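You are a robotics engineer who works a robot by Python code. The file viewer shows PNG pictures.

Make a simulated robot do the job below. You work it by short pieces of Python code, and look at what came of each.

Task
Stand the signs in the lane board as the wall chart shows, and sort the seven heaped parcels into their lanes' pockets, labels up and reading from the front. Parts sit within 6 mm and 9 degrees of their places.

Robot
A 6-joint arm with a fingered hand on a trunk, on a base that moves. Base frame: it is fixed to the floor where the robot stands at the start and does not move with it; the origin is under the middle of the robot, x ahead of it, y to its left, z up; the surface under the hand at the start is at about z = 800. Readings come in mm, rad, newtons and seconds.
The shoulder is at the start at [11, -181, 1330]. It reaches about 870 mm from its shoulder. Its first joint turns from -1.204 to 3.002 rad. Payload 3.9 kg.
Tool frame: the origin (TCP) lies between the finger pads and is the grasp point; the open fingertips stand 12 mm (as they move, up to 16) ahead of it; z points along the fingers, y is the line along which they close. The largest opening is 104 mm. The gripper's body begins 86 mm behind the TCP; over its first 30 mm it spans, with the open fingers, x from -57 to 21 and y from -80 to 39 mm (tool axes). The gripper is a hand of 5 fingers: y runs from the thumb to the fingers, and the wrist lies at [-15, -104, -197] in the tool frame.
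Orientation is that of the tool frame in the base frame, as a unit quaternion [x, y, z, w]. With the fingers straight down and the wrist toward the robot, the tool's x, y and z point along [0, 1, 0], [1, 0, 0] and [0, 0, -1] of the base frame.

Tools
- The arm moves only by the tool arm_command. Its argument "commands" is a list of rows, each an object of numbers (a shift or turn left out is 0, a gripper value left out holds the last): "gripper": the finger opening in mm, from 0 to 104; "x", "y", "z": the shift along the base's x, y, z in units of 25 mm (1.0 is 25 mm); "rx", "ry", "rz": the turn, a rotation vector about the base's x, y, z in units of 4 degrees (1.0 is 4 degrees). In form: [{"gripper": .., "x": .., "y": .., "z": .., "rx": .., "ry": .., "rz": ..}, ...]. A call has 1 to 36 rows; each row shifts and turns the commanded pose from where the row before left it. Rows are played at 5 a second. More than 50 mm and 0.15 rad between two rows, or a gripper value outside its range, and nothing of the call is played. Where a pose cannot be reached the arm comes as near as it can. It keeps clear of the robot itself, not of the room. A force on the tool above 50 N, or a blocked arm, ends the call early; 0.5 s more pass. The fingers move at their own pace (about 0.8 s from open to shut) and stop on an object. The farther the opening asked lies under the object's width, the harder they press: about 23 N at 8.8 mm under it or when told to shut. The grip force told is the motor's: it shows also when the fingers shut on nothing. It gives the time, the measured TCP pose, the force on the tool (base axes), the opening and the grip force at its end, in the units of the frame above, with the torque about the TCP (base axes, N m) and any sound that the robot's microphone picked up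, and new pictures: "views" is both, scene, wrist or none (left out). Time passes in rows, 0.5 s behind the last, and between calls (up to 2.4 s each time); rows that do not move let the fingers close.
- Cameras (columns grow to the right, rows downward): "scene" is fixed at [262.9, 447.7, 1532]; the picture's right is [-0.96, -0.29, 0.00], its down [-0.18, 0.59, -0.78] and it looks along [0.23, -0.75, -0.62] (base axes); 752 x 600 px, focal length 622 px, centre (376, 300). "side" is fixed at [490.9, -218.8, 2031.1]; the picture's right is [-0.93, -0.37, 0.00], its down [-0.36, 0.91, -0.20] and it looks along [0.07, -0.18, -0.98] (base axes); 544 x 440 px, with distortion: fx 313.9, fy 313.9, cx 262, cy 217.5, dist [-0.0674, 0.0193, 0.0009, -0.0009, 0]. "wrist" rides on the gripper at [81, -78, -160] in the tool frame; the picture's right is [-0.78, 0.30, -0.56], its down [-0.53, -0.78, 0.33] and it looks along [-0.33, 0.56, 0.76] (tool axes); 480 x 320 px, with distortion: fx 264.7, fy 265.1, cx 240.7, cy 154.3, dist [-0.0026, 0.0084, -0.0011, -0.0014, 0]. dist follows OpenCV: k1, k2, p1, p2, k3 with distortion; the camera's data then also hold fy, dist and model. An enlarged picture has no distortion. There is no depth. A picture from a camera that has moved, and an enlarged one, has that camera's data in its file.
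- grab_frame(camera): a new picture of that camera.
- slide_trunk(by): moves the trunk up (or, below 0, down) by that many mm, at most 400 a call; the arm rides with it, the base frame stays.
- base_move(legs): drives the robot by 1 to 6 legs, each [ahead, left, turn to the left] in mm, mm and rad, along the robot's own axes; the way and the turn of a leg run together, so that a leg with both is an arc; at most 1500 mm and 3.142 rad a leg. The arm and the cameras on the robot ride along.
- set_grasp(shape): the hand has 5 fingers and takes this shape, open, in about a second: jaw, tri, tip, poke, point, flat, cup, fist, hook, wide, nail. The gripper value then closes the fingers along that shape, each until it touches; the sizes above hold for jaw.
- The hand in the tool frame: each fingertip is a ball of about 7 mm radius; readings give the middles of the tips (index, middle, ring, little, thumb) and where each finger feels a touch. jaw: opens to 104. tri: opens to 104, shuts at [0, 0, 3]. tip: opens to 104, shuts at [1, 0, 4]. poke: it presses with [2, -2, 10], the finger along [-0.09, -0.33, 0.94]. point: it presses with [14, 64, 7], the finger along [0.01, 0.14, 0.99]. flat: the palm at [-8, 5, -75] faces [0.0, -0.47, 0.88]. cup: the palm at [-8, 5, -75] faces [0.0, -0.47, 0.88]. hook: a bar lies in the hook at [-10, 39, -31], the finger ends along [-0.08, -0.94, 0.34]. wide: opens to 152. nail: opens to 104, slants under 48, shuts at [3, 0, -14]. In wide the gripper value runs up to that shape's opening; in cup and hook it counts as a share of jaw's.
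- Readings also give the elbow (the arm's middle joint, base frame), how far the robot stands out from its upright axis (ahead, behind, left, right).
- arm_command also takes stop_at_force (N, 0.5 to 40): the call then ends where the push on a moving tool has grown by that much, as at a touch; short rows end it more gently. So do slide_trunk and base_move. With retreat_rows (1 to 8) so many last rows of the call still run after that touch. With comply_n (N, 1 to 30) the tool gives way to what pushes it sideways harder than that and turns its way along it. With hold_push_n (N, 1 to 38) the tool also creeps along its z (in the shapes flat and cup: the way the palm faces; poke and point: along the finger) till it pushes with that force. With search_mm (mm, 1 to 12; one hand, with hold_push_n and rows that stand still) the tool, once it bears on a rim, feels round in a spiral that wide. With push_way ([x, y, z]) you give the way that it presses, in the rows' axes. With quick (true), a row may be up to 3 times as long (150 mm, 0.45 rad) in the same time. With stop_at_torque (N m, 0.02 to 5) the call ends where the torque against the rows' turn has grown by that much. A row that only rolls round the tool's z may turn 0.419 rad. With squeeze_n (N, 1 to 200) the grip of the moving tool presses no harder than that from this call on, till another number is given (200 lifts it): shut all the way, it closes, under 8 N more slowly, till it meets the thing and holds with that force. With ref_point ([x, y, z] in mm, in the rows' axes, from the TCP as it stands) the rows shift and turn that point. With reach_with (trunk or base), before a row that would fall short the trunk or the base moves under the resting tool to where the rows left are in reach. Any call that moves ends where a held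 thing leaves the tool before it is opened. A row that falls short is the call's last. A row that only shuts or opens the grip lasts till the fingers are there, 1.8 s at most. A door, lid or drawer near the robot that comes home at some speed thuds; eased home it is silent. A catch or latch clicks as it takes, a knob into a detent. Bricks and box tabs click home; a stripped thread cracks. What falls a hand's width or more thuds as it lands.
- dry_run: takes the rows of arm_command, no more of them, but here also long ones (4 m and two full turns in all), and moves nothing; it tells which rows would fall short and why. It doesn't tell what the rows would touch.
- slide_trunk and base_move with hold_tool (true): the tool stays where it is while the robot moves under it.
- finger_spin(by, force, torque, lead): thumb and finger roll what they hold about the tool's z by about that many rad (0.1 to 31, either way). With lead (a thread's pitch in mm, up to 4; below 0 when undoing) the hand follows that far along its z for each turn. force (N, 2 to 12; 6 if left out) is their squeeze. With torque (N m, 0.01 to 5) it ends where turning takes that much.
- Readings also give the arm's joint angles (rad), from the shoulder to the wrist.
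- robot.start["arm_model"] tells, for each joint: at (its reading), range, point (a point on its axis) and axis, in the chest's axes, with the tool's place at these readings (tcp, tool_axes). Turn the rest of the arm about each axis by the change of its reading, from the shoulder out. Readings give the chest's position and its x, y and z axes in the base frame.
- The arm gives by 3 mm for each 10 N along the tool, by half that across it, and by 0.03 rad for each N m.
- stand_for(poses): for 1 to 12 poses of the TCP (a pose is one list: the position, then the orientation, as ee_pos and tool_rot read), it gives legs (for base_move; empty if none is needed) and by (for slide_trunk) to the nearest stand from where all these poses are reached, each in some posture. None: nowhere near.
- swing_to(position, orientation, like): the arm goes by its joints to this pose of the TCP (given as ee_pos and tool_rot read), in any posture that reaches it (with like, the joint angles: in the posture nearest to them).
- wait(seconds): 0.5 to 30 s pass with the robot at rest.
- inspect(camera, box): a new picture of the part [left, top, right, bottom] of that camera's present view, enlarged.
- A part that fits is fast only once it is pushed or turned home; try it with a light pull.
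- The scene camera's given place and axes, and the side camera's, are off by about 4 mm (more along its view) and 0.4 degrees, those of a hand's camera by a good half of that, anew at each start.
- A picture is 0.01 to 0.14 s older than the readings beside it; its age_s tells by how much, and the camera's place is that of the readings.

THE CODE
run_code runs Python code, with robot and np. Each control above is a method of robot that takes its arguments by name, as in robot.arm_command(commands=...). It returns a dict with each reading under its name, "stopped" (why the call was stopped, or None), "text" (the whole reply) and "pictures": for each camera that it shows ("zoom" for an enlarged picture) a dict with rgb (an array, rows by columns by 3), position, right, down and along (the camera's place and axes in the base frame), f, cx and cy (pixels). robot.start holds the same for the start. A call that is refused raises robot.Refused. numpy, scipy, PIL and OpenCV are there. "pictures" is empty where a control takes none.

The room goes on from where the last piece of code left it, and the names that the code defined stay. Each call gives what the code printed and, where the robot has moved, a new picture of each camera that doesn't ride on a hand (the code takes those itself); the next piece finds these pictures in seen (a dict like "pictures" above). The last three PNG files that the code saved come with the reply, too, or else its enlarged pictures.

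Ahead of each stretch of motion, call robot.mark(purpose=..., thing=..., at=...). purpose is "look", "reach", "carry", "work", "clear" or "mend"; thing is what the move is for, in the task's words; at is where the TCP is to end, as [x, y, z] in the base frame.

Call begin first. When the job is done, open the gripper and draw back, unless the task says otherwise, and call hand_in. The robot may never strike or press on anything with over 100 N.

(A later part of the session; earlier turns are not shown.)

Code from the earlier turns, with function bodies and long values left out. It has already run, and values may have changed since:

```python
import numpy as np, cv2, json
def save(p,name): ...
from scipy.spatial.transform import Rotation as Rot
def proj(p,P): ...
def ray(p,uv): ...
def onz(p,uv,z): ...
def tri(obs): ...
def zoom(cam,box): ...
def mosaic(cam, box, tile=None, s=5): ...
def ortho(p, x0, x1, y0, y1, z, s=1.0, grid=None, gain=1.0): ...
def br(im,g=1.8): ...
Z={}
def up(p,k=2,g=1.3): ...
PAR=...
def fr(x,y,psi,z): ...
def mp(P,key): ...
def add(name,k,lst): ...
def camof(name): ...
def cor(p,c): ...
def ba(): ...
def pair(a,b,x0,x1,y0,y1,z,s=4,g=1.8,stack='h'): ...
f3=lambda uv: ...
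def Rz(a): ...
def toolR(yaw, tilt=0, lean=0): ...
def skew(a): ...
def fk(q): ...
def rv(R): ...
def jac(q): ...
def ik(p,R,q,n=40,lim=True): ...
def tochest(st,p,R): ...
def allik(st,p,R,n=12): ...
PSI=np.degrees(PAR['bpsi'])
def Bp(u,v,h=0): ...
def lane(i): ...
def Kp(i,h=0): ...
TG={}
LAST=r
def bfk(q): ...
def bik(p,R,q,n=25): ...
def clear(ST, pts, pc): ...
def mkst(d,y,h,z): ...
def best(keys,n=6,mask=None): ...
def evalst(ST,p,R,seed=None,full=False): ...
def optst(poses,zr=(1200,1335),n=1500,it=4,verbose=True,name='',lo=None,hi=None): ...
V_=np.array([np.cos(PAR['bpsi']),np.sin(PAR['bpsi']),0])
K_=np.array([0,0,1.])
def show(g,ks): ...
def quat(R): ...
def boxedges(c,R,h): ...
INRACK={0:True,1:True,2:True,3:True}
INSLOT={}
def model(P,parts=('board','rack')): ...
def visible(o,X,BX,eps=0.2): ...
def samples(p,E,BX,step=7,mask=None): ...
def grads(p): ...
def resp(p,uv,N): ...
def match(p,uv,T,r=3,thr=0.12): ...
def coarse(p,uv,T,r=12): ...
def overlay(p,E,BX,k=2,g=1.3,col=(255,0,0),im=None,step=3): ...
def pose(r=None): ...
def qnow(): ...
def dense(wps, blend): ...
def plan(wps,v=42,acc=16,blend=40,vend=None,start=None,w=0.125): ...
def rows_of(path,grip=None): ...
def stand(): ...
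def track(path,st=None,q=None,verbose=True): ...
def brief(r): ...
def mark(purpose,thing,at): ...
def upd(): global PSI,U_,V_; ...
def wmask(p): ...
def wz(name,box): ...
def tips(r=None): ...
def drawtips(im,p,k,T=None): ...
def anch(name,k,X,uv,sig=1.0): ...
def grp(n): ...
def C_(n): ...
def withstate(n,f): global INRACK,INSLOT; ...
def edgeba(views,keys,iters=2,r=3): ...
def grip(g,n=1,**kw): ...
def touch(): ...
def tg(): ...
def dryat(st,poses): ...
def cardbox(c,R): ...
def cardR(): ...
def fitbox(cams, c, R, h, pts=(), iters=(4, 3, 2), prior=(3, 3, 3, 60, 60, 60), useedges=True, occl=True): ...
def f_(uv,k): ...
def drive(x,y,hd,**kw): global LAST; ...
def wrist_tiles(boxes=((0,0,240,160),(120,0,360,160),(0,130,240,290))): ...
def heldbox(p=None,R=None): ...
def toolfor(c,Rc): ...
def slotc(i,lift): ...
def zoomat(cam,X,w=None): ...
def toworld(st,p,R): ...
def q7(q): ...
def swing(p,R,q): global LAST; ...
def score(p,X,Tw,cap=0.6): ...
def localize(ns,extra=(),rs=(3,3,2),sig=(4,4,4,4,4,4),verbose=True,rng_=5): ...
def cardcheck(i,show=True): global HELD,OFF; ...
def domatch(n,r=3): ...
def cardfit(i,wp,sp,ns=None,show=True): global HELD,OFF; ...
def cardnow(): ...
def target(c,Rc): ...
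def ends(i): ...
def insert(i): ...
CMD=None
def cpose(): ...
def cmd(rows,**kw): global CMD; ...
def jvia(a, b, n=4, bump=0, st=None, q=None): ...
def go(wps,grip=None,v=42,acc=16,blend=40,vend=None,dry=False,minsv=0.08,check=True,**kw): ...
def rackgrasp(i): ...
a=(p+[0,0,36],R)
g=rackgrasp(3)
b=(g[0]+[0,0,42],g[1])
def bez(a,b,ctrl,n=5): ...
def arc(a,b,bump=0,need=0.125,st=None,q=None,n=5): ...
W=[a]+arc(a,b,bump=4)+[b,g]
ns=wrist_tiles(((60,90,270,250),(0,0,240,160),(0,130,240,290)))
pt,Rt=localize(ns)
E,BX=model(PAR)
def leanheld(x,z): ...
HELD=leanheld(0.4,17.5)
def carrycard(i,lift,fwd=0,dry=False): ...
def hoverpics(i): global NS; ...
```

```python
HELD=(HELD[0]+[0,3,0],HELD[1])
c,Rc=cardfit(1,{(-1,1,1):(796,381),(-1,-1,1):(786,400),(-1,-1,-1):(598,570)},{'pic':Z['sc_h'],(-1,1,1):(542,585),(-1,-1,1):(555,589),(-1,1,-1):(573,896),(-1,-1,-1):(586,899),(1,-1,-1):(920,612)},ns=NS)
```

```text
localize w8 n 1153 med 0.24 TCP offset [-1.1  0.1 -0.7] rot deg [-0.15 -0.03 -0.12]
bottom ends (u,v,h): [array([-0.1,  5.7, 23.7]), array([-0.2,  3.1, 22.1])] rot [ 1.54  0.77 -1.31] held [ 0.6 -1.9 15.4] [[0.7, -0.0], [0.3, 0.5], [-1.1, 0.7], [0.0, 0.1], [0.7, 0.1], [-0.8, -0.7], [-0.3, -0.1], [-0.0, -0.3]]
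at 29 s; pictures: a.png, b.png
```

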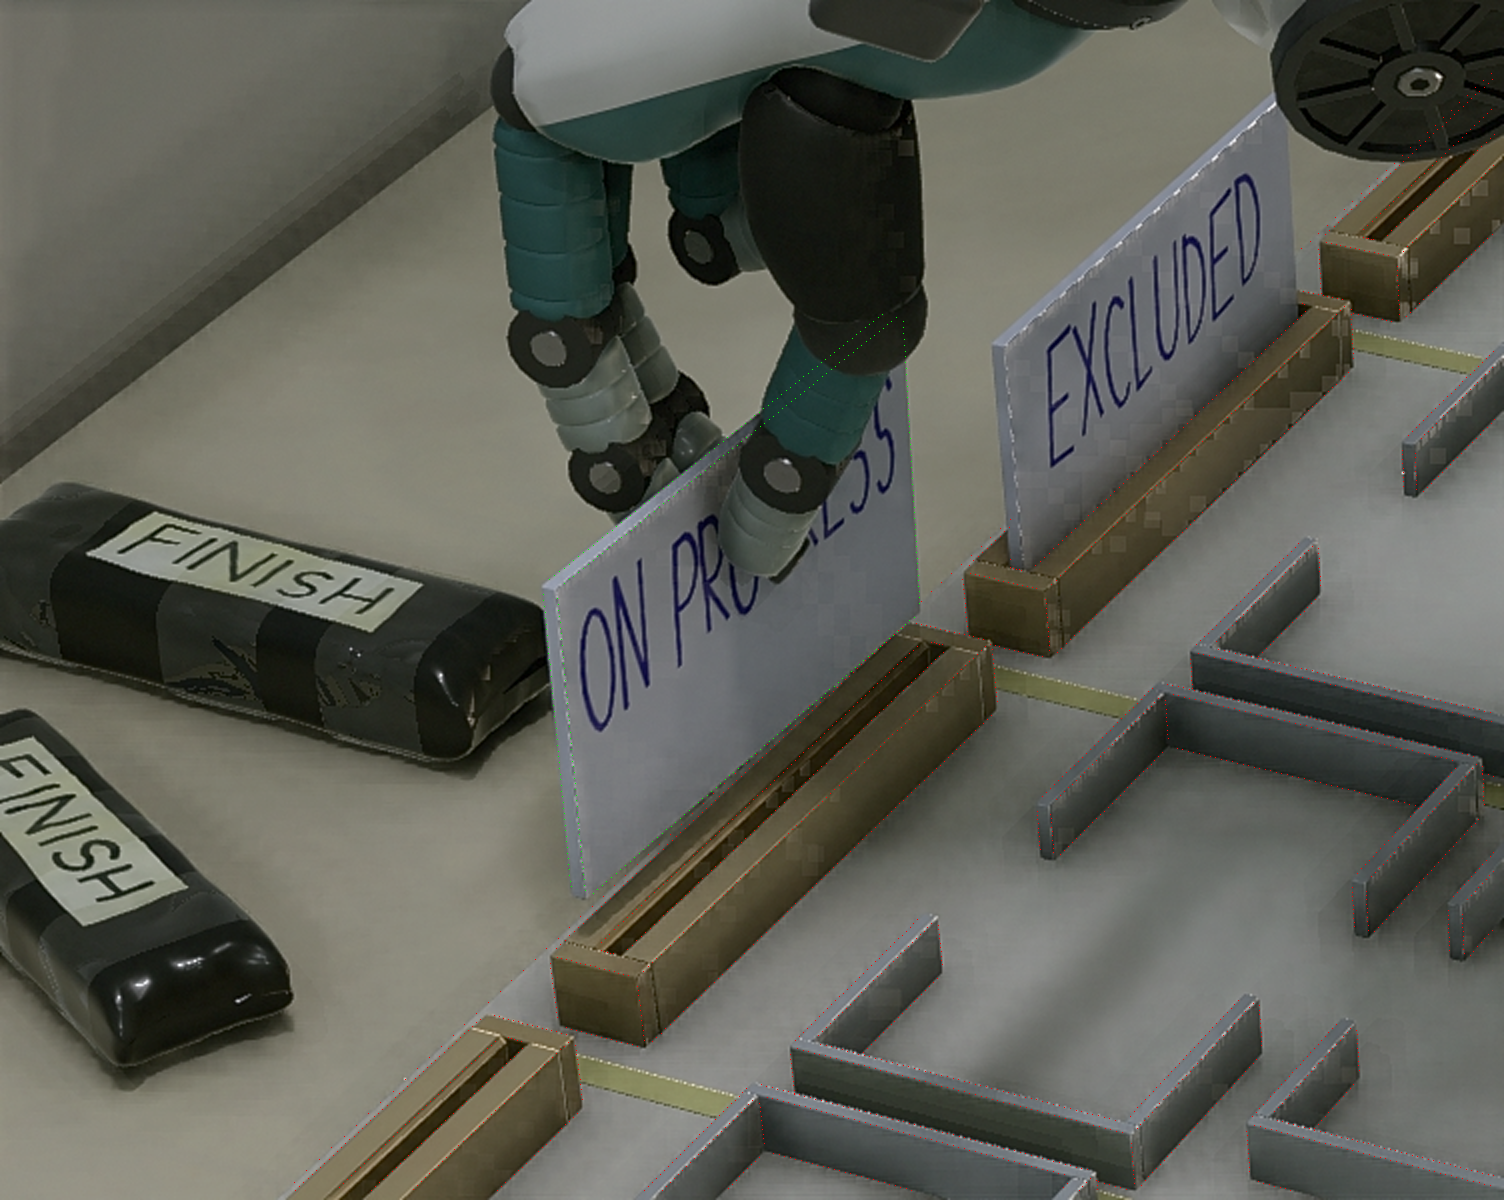

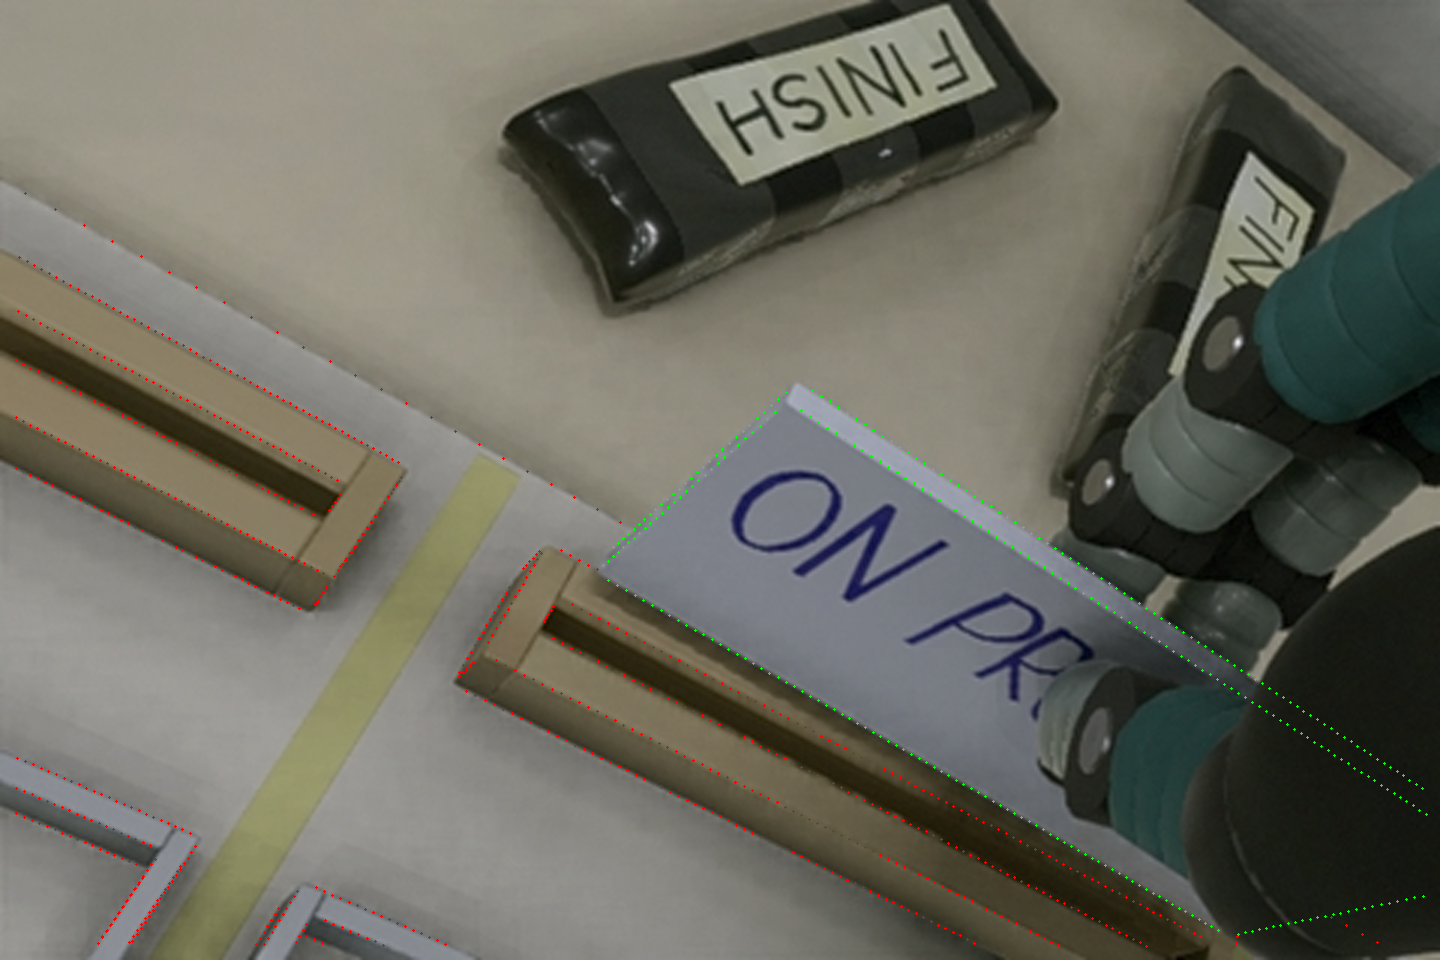

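```python
def insert(i):
    global CMD
    p,R=pose(); pc,Rc=cpose(); CMD=((p+pc)/2,R)
    go([target(slotc(i,16.3),cardR())],acc=4,v=5); e=ends(i)
    if np.abs(e[:,1]).max()>1.3 or np.abs(e[:,0]).max()>1.4:
        p,R=pose(); pc,Rc=cpose(); CMD=(0.7*p+0.3*pc,R); go([target(slotc(i,15.5),cardR())],acc=4,v=5); e=ends(i)
    d=-e.mean(0); n=5
    rows=[dict(x=float(x[0]),y=float(x[1]),z=float(x[2])) for x in [(cardR()@np.array([d[0]*(k==0)*.5,d[1]*(k==0)*.5,(d[2]-0.8)/n]))/25 for k in range(n)]]
    cmd(rows,stop_at_force=4); return ends(i)
insert(1)
save(np.hstack([up(zoomat('scene',slotc(1,0)),1),cv2.resize(br(zoom('wrist',[60,90,270,250])['rgb'],1.3),(900,600))]),'a.png')
```

```text
track n=3 err 0.000 sv 0.28 jm 1.12 col 134 wall 266 tab 177 dq 0.03 q end [-0.01  0.87  1.27  0.47 -0.76  0.65]
t 30.2 pos [ 779.3 -593.   874.2] yaw -6.7 z [ 0.058 -0.018 -0.998] F [0.3, -0.7, 0.9] M [0.02, 0.03, 0.0] w 0.9 grip 14.2 chest z 1327.1 
   ['touch: [[7.7, 2.5, 3.5], [-10.7, 2.4, 2.8], -, -, [-0.2, -0.7, 3.4]]', "joints allow a turn about the tool's z of: [1.571, -1.047]"]
   miss [-0.8  0.5  0.1] [0.14 0.36 0.03]
   ends [[-0.5, -1.2, 16.6], [-0.5, -1.2, 16.4]]
t 32.1 pos [ 779.8 -594.1  858.9] yaw -6.7 z [ 0.058 -0.018 -0.998] F [-1.0, -0.3, 1.1] M [0.01, 0.0, 0.03] w 0.9 grip 14.1 chest z 1327.1 STOP stopped in row 5: the force on the tool changed by as much as was asked; the commanded pose now lies on the row's line, as far along as the tool got
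   ['touch: [[8.7, 2.2, 3.0], [-10.4, 1.7, 4.4], -, -, [-0.4, -1.6, 3.2]]', "joints allow a turn about the tool's z of: [1.571, -0.873]", "stopped in row 5: the force on the tool changed by as much as was asked; the commanded pose now lies on the row's line, as far along as the tool got"]
   ends [[0.5, -0.6, 1.3], [0.5, -0.5, 1.1]]
at 32 s; pictures: scene, side, a.png
```

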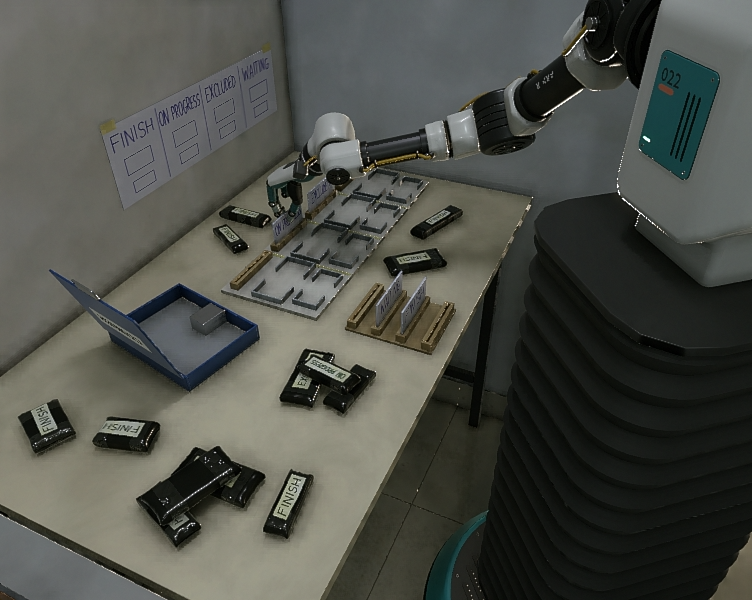

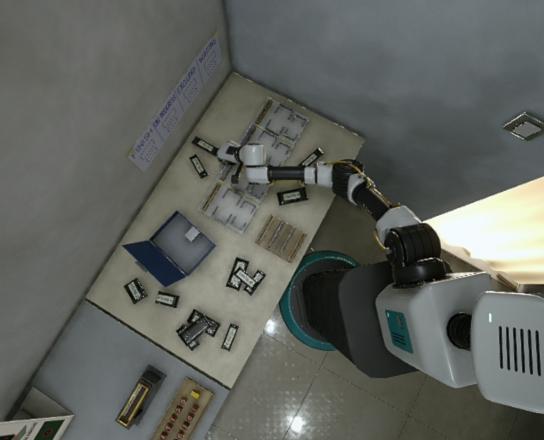

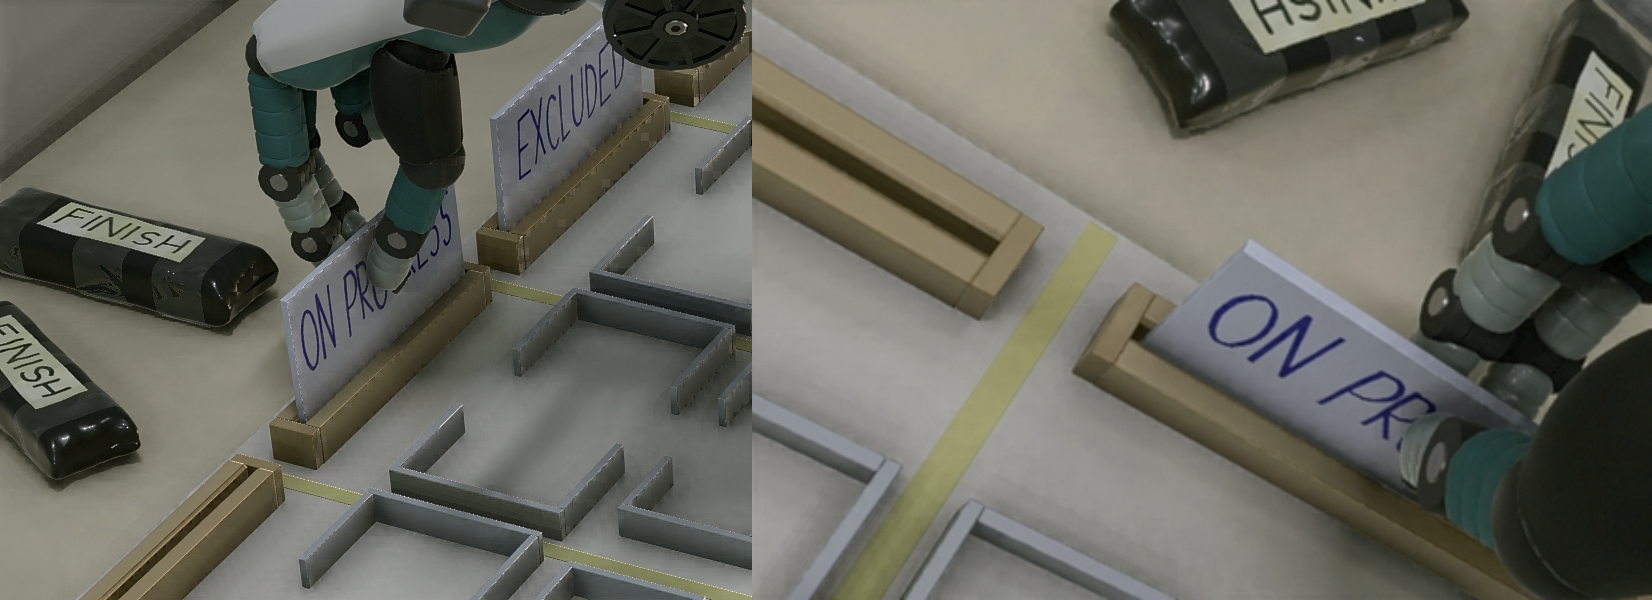

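```python
INSLOT[1]=True
def rackgrasp(i): return Kp(i,50)+1.5*V_,toolR(PSI)
def torack(i,name,prev):
    p,R=cpose(); a=(p+[0,0,36],R); g=rackgrasp(i); b=(g[0]+[0,0,44],g[1])
    W=[a]+arc(a,b,bump=4)+[b,g]; o=go(W,blend=[12,60,60,60,60,60,14],vend=9,dry=True)
    mark('clear',prev,p); grip(24)
    mark('reach',name,g[0]); go(W,blend=[12,60,60,60,60,60,14],vend=9)
    ns=wrist_tiles(((60,90,270,250),(0,0,240,160),(0,130,240,290))); pt,Rt=localize(ns)
    x=(Rt.T@(Kp(i,46)-pt)); print('card centre in tool',x.round(1))
    E,BX=model(PAR); save(drawtips(overlay(C_(ns[0]),E,BX,2),C_(ns[0]),2),'a.png'); return x
x=torack(1,'FINISH sign','ON PROGRESS sign')
```

```text
arc bow (1.1858459699118236, -25)
track n=14 err 0.000 sv 0.15 jm 0.15 col 6 wall 190 tab 163 dq 0.23 q end [-0.62  0.08  2.24 -0.39 -1.15  0.83]
every row is in reach [0.28 0.28 0.28 0.26 0.22 0.18 0.15 0.15 0.17 0.2  0.23 0.25 0.29 0.32 0.34]
t 33.7 pos [ 779.8 -593.9  858.7] yaw -6.7 z [ 0.058 -0.018 -0.998] F [-0.2, -0.2, -1.0] M [0.0, 0.02, 0.03] w 26.3 grip 0.1 chest z 1327.1 
   ['mean force: [0.02, -0.08, 0.15]', "joints allow a turn about the tool's z of: [1.571, -0.873]"]
track n=14 err 0.000 sv 0.15 jm 0.15 col 6 wall 190 tab 163 dq 0.23 q end [-0.62  0.08  2.24 -0.39 -1.15  0.83]
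t 37.7 pos [ 455.1 -394.8  858.3] yaw -7.5 z [ 0.004 -0.002 -1.   ] F [-0.5, 0.6, 0.5] M [-0.01, -0.02, 0.01] w 26.3 grip 0.0 chest z 1328.2 
   ["joints allow a turn about the tool's z of: [0.175, -2.967]"]
   miss [-0.3  0.5  0.8] [-0.1  -0.24  0.22]
localize w9 n 1197 med 0.38 TCP offset [-0.6 -0.  -0.2] rot deg [ 0.22 -0.06 -0.11]
card centre in tool [-0.4 -0.5  4.6]
at 38 s; pictures: scene, side, a.png
```

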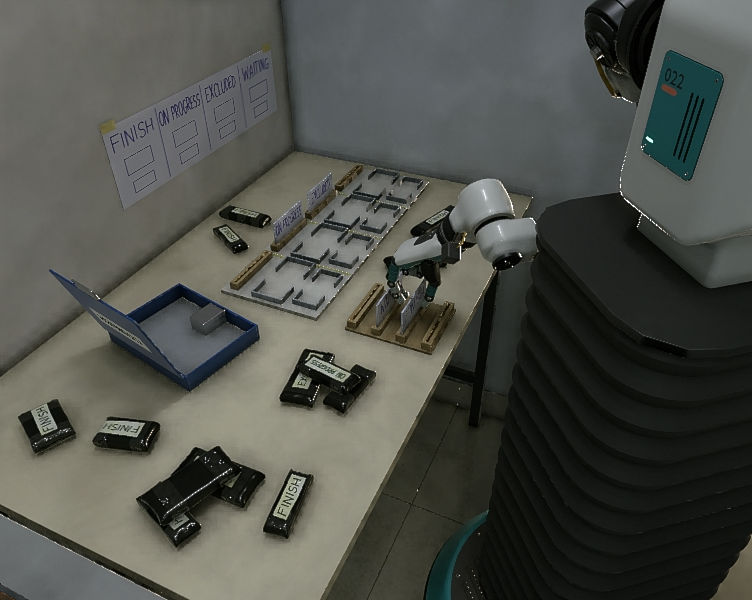

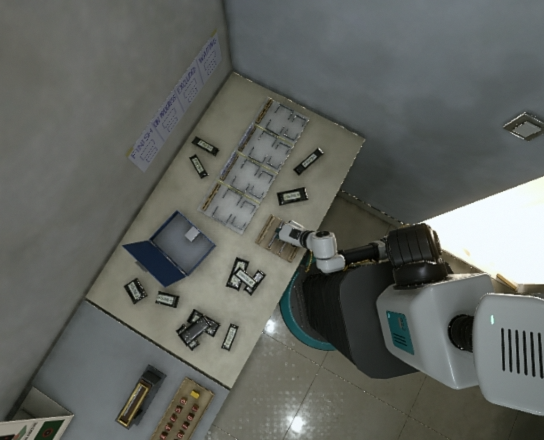

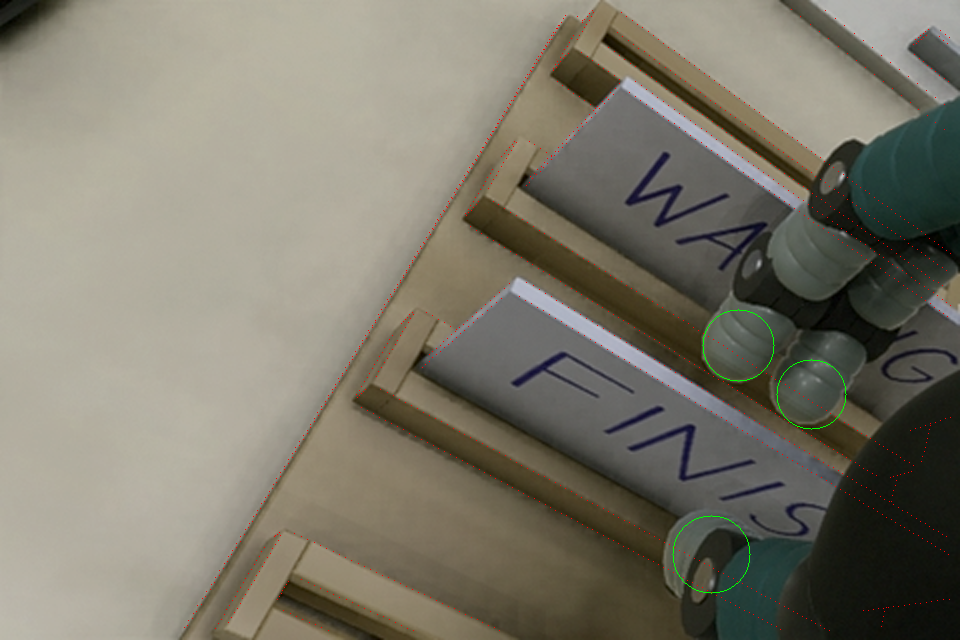

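```python
grip(0); touch(); INRACK[1]=False
def touches(): 
    t=LAST.get('touch'); return t
print(touches())
def leanheld(x,z):
    t=[np.array(k) for k in touches() if k is not None and not isinstance(k,str)]; y=((t[0][1]+t[1][1])/2+t[-1][1])/2
    return (np.array([x,y-2.2,z]),toolR(PSI).T@cardR()@Rot.from_rotvec(np.radians([-4.4,0,0])).as_matrix())
HELD=leanheld(x[0],x[2]+13.5); print(HELD[0]); OFF=(np.array([-0.8,0.1,-0.6]),np.eye(3))
mark('carry','FINISH sign',TG['slot0'][0]); carrycard(0,78,fwd=22); touch()
hoverpics(0)
```

```text
t 39.5 pos [ 455.2 -394.9  858.2] yaw -7.5 z [ 0.004 -0.002 -1.   ] F [-0.4, -0.2, -0.5] M [0.04, -0.02, -0.02] w 1.5 grip 14.4 chest z 1328.2 
   ['mean force: [-0.01, -0.04, 0.18]', 'touch: [[9.7, -0.7, 3.5], [-7.8, -0.4, 2.7], -, -, [0.3, -2.8, 2.8]]', "joints allow a turn about the tool's z of: [0.175, -2.967]"]
['fingertips: [[7.6, 5.7, 5.1], [-8.8, 5.8, 3.0], [-25.6, -7.8, -54.9], [-35.9, -8.1, -62.1], [0.3, -8.7, 3.8]]', 'touch: [[9.7, -0.7, 3.5], [-7.8, -0.4, 2.7], -, -, [0.3, -2.8, 2.8]]']
[[9.7, -0.7, 3.5], [-7.8, -0.4, 2.7], None, None, [0.3, -2.8, 2.8]]
[-0.40460393 -3.875      18.08992375]
arc bow (1.43832742435122, 0)
track n=14 err 0.000 sv 0.19 jm 0.11 col 10 wall 257 tab 166 dq 0.18 q end [ 0.27  0.55  1.27  0.11 -0.98  0.66]
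t 43.6 pos [ 802.4 -448.8  882.1] yaw -8.1 z [ 0.073 -0.014 -0.997] F [0.1, 0.3, 0.3] M [-0.02, 0.03, -0.01] w 0.0 grip 13.7 chest z 1329.0 
   ['touch: [[9.7, 0.5, 2.4], [-8.1, 0.7, 2.7], -, -, [-0.6, -1.7, 3.3]]', "joints allow a turn about the tool's z of: [1.396, -1.396]"]
   miss [ 1.3  0.7 -0.4] [-0.16  0.19 -0.36]
['fingertips: [[8.3, 5.6, 3.3], [-8.5, 5.2, 3.1], [-25.0, -5.4, -66.1], [-37.3, -5.6, -70.2], [0.5, -6.5, 3.1]]', 'touch: [[9.7, 0.5, 2.4], [-8.1, 0.7, 2.7], -, -, [-0.6, -1.7, 3.3]]']
at 44 s; pictures: scene, side, a.png, b.png
```

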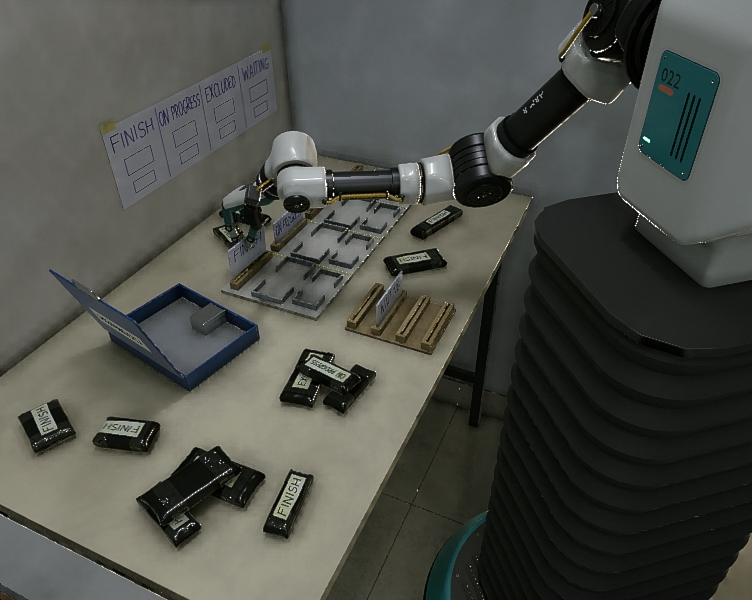

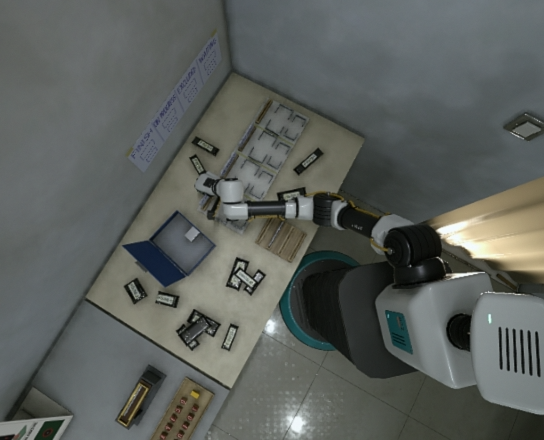

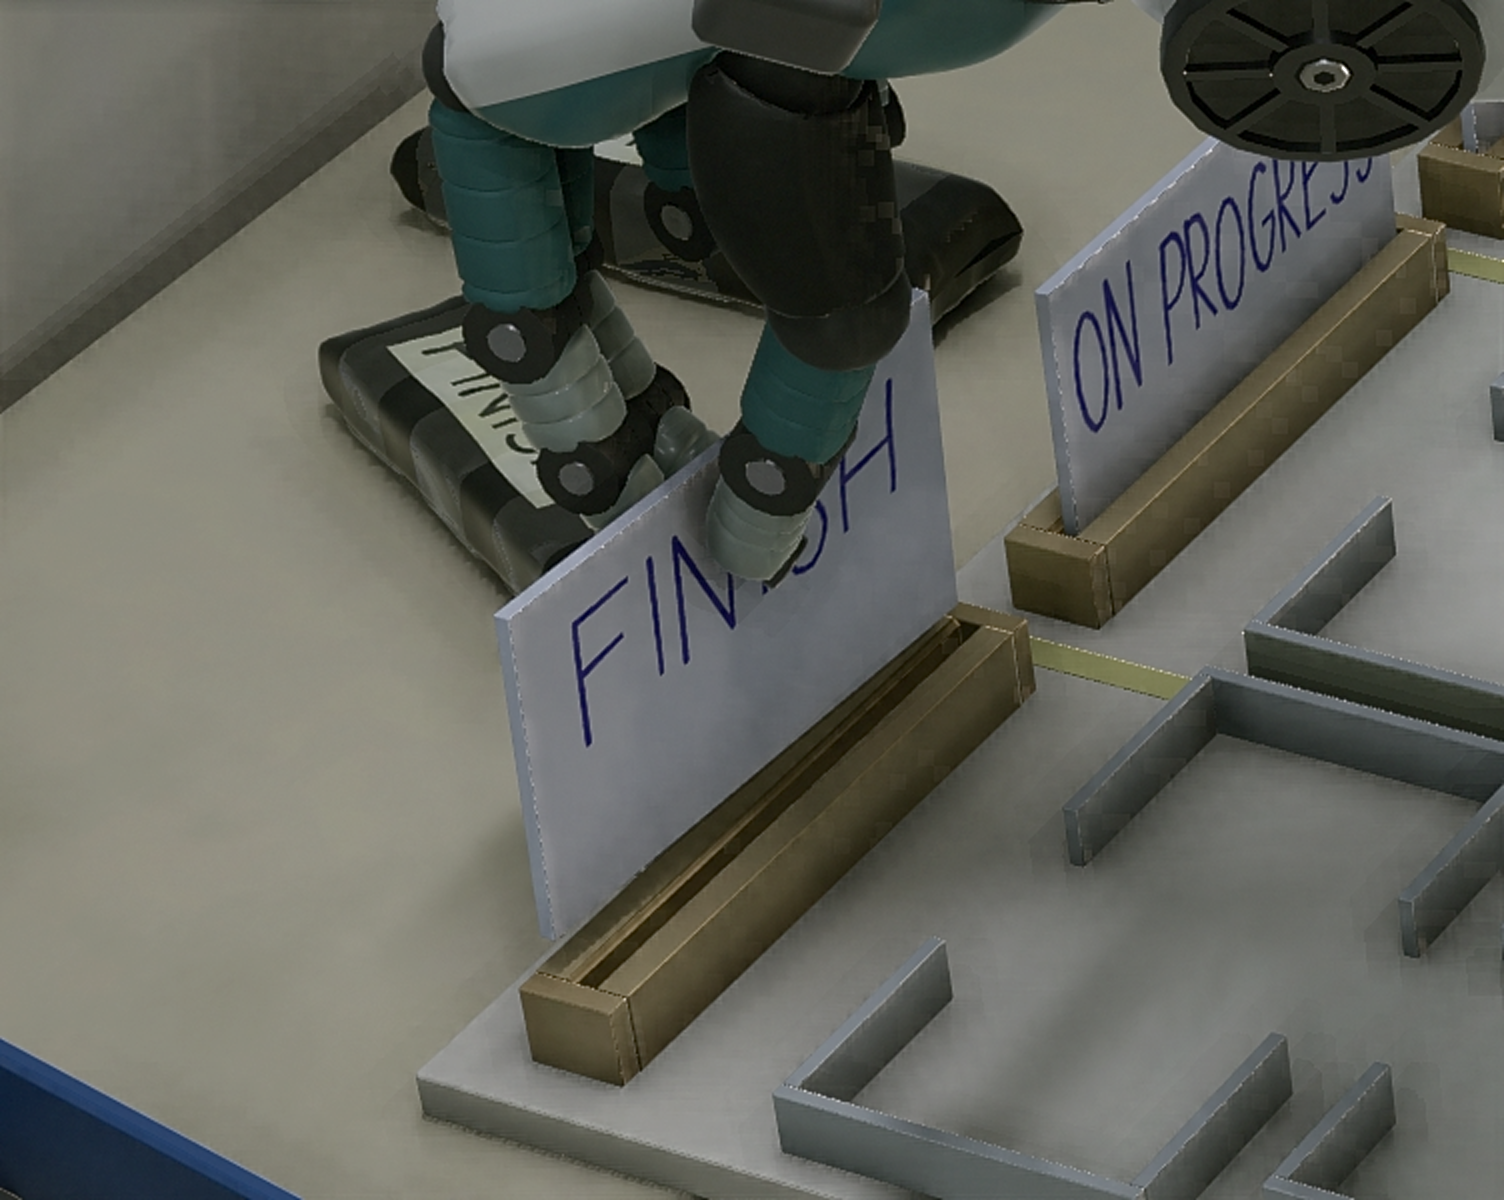

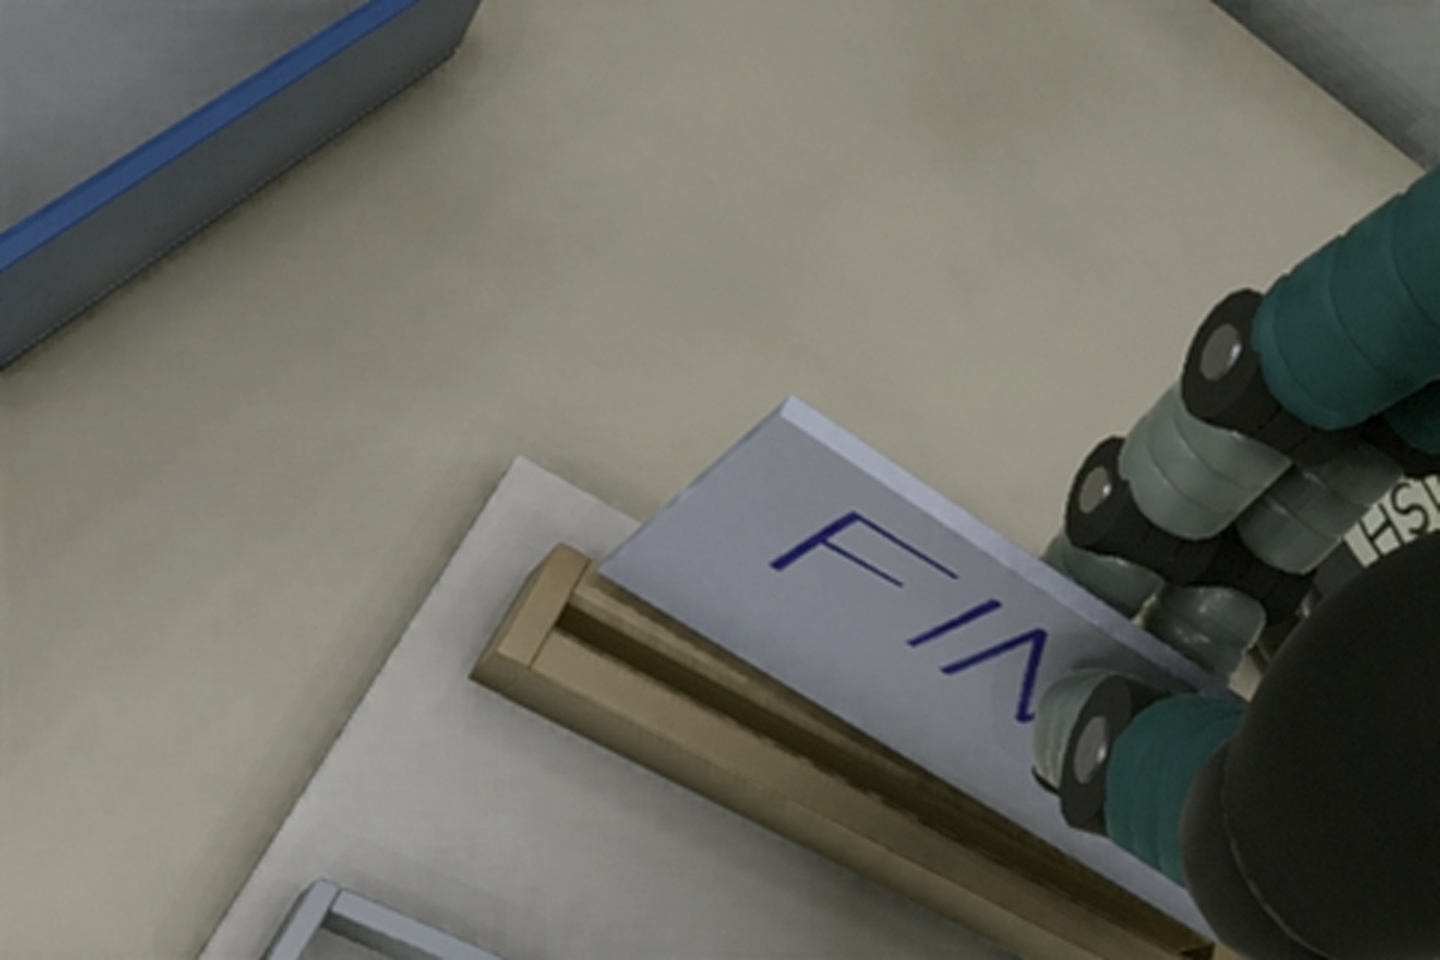

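```python
c,Rc=cardfit(0,{(-1,1,1):(791,394),(-1,-1,1):(780,413),(-1,-1,-1):(597,571)},{'pic':Z['sc_h'],(-1,1,1):(495,615),(-1,-1,1):(509,619),(-1,1,-1):(541,936),(-1,-1,-1):(555,940),(1,-1,1):(927,291)},ns=NS)
```

```text
localize w10 n 658 med 0.36 TCP offset [-1.6 -0.4 -1.3] rot deg [ 0.16 -0.01  0.04]
bottom ends (u,v,h): [array([-0.8,  5.8, 21.5]), array([-0.9,  1.1, 20. ])] rot [ 1.88  0.73 -2.43] held [-0.2 -1.9 18.6] [[-0.2, -0.5], [-0.6, -0.0], [0.1, 0.2], [-0.5, -0.4], [0.0, 0.1], [-0.5, -0.3], [-0.1, 0.3], [0.1, 0.8]]
at 44 s; pictures: a.png, b.png
```

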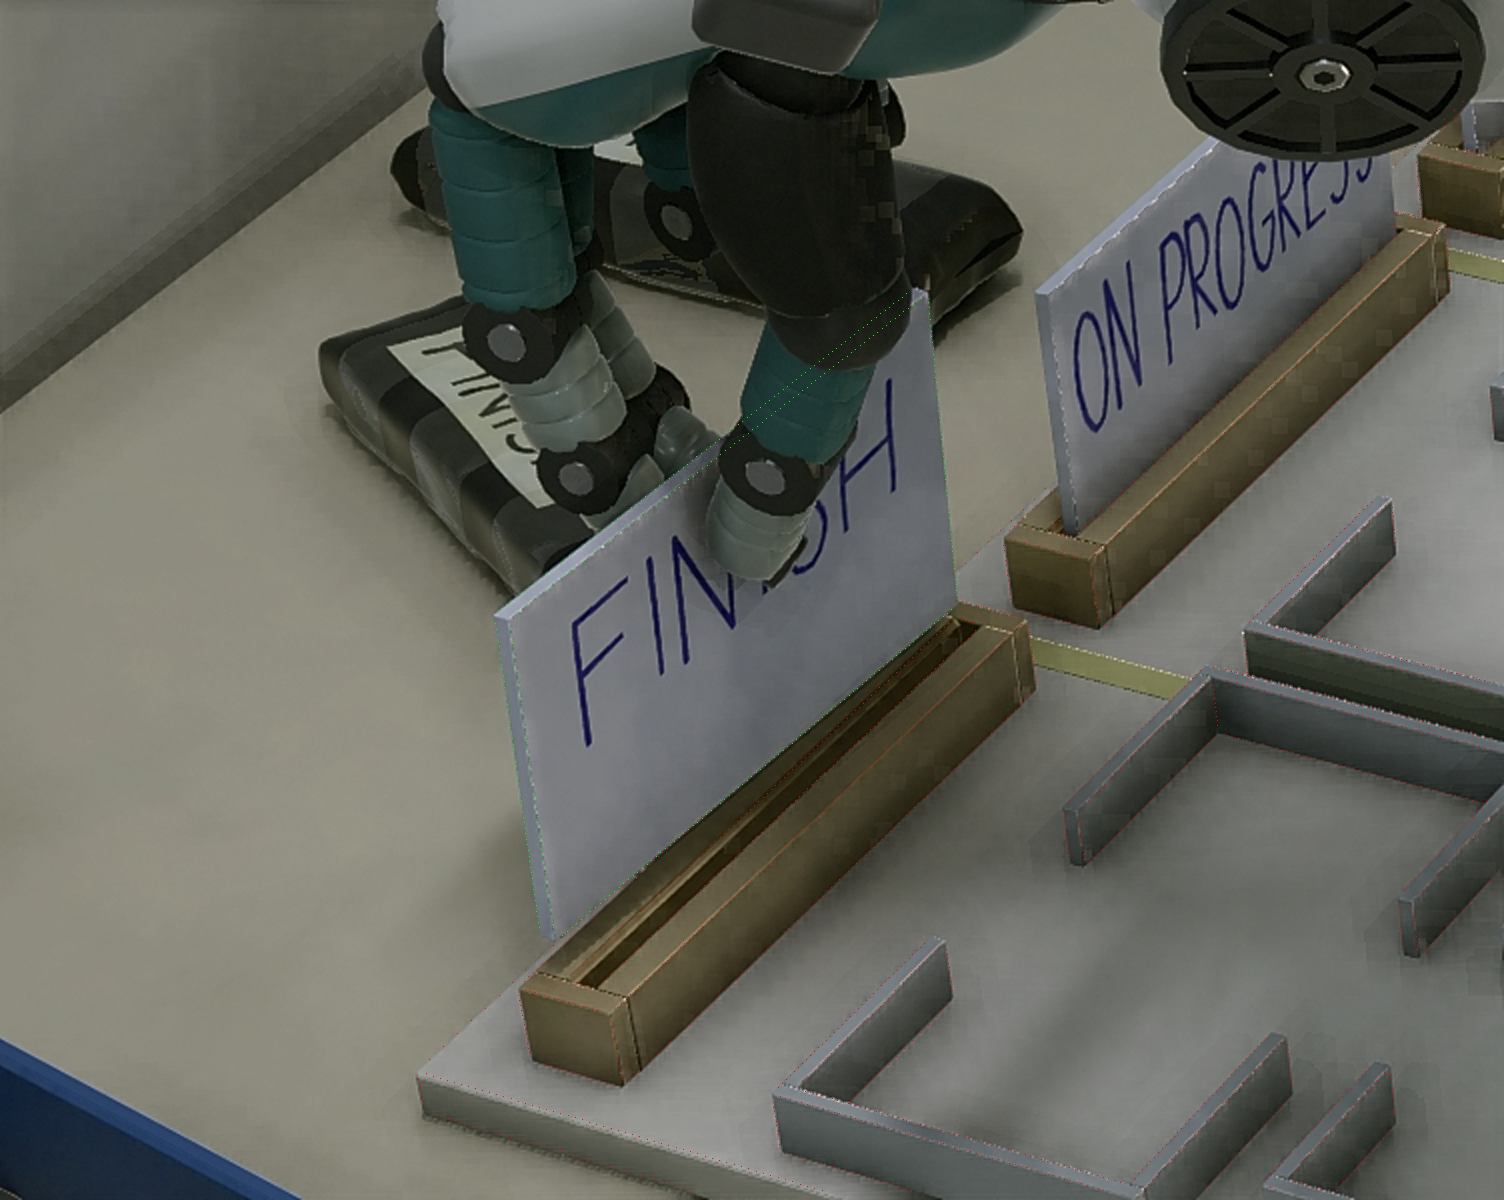

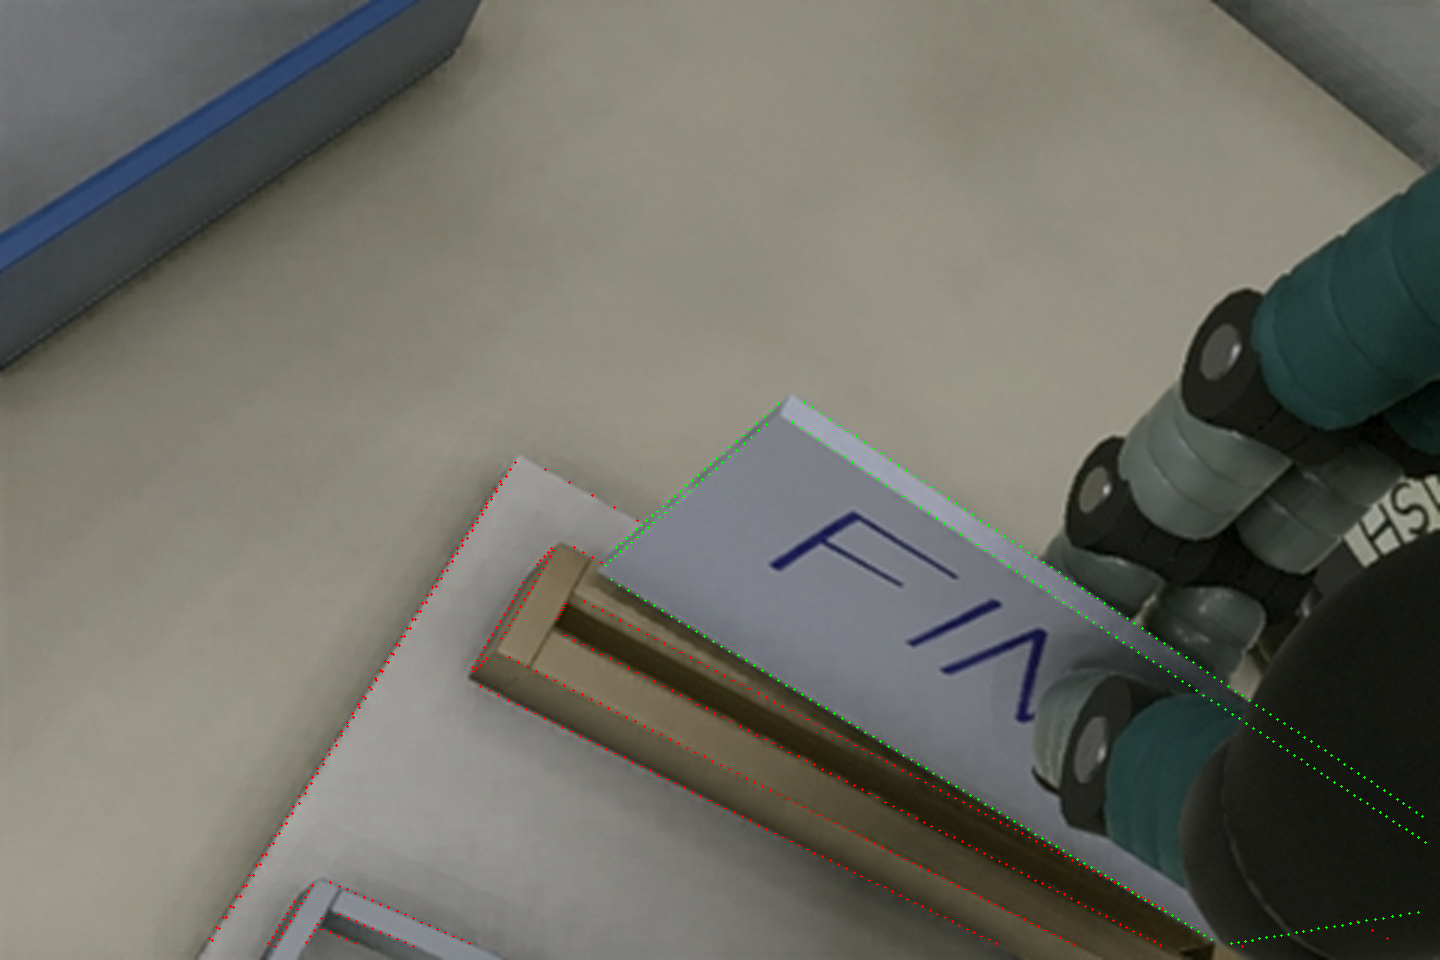

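```python
insert(0)
def both(X,name='a.png'): save(np.hstack([up(zoomat('scene',X),1),cv2.resize(br(zoom('wrist',[60,90,270,250])['rgb'],1.3),(900,600))]),name)
both(slotc(0,0))
```

```text
track n=5 err 0.000 sv 0.41 jm 0.95 col 86 wall 385 tab 183 dq 0.02 q end [ 0.3   0.55  1.24  0.15 -1.    0.59]
t 44.8 pos [ 799.7 -446.8  878. ] yaw -5.5 z [ 0.049 -0.015 -0.999] F [-0.1, -0.3, 0.5] M [0.0, -0.01, -0.02] w 0.0 grip 13.9 chest z 1329.0 
   ['touch: [[8.5, 1.5, 3.7], [-6.5, 1.1, 2.6], -, -, [0.1, -1.3, 3.3]]', "joints allow a turn about the tool's z of: [1.396, -1.222]"]
   miss [-0.8  2.   0.3] [ 0.25 -0.55  0.15]
   ends [[-2.1, -0.8, 16.9], [-2.1, -0.5, 16.3]]
track n=1 err 0.000 sv 0.41 jm 0.95 col 87 wall 385 tab 182 dq 0.01 q end [ 0.29  0.55  1.24  0.15 -0.99  0.59]
t 45.5 pos [ 800.1 -447.9  878.7] yaw -5.3 z [ 0.037 -0.029 -0.999] F [0.5, 0.1, -0.7] M [0.01, 0.02, 0.04] w 0.0 grip 14.0 chest z 1329.1 
   ['touch: [[9.1, 0.6, 3.7], [-5.9, -0.1, 3.2], -, -, [0.0, -2.4, 2.8]]', "joints allow a turn about the tool's z of: [1.396, -1.222]"]
   miss [-0.4  0.9  1.8] [-0.54  0.14  0.29]
   ends [[-0.3, -0.9, 16.8], [-0.3, -0.3, 17.9]]
t 46.6 pos [ 799.9 -450.6  874.6] yaw -5.3 z [ 0.034 -0.028 -0.999] F [0.1, -0.6, 0.8] M [0.01, -0.03, 0.01] w 0.0 grip 14.3 chest z 1329.0 STOP stopped in row 3: the force on the tool changed by as much as was asked; the commanded pose now lies on the row's line, as far along as the tool got
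   ['touch: [[9.6, 1.2, 3.1], [-5.5, -0.3, 3.2], -, -, [-0.3, -2.2, 3.1]]', "joints allow a turn about the tool's z of: [1.396, -1.222]", "stopped in row 3: the force on the tool changed by as much as was asked; the commanded pose now lies on the row's line, as far along as the tool got"]
   ends [[2.4, -0.8, 12.7], [2.4, -0.3, 13.8]]
at 47 s; pictures: scene, side, a.png
```

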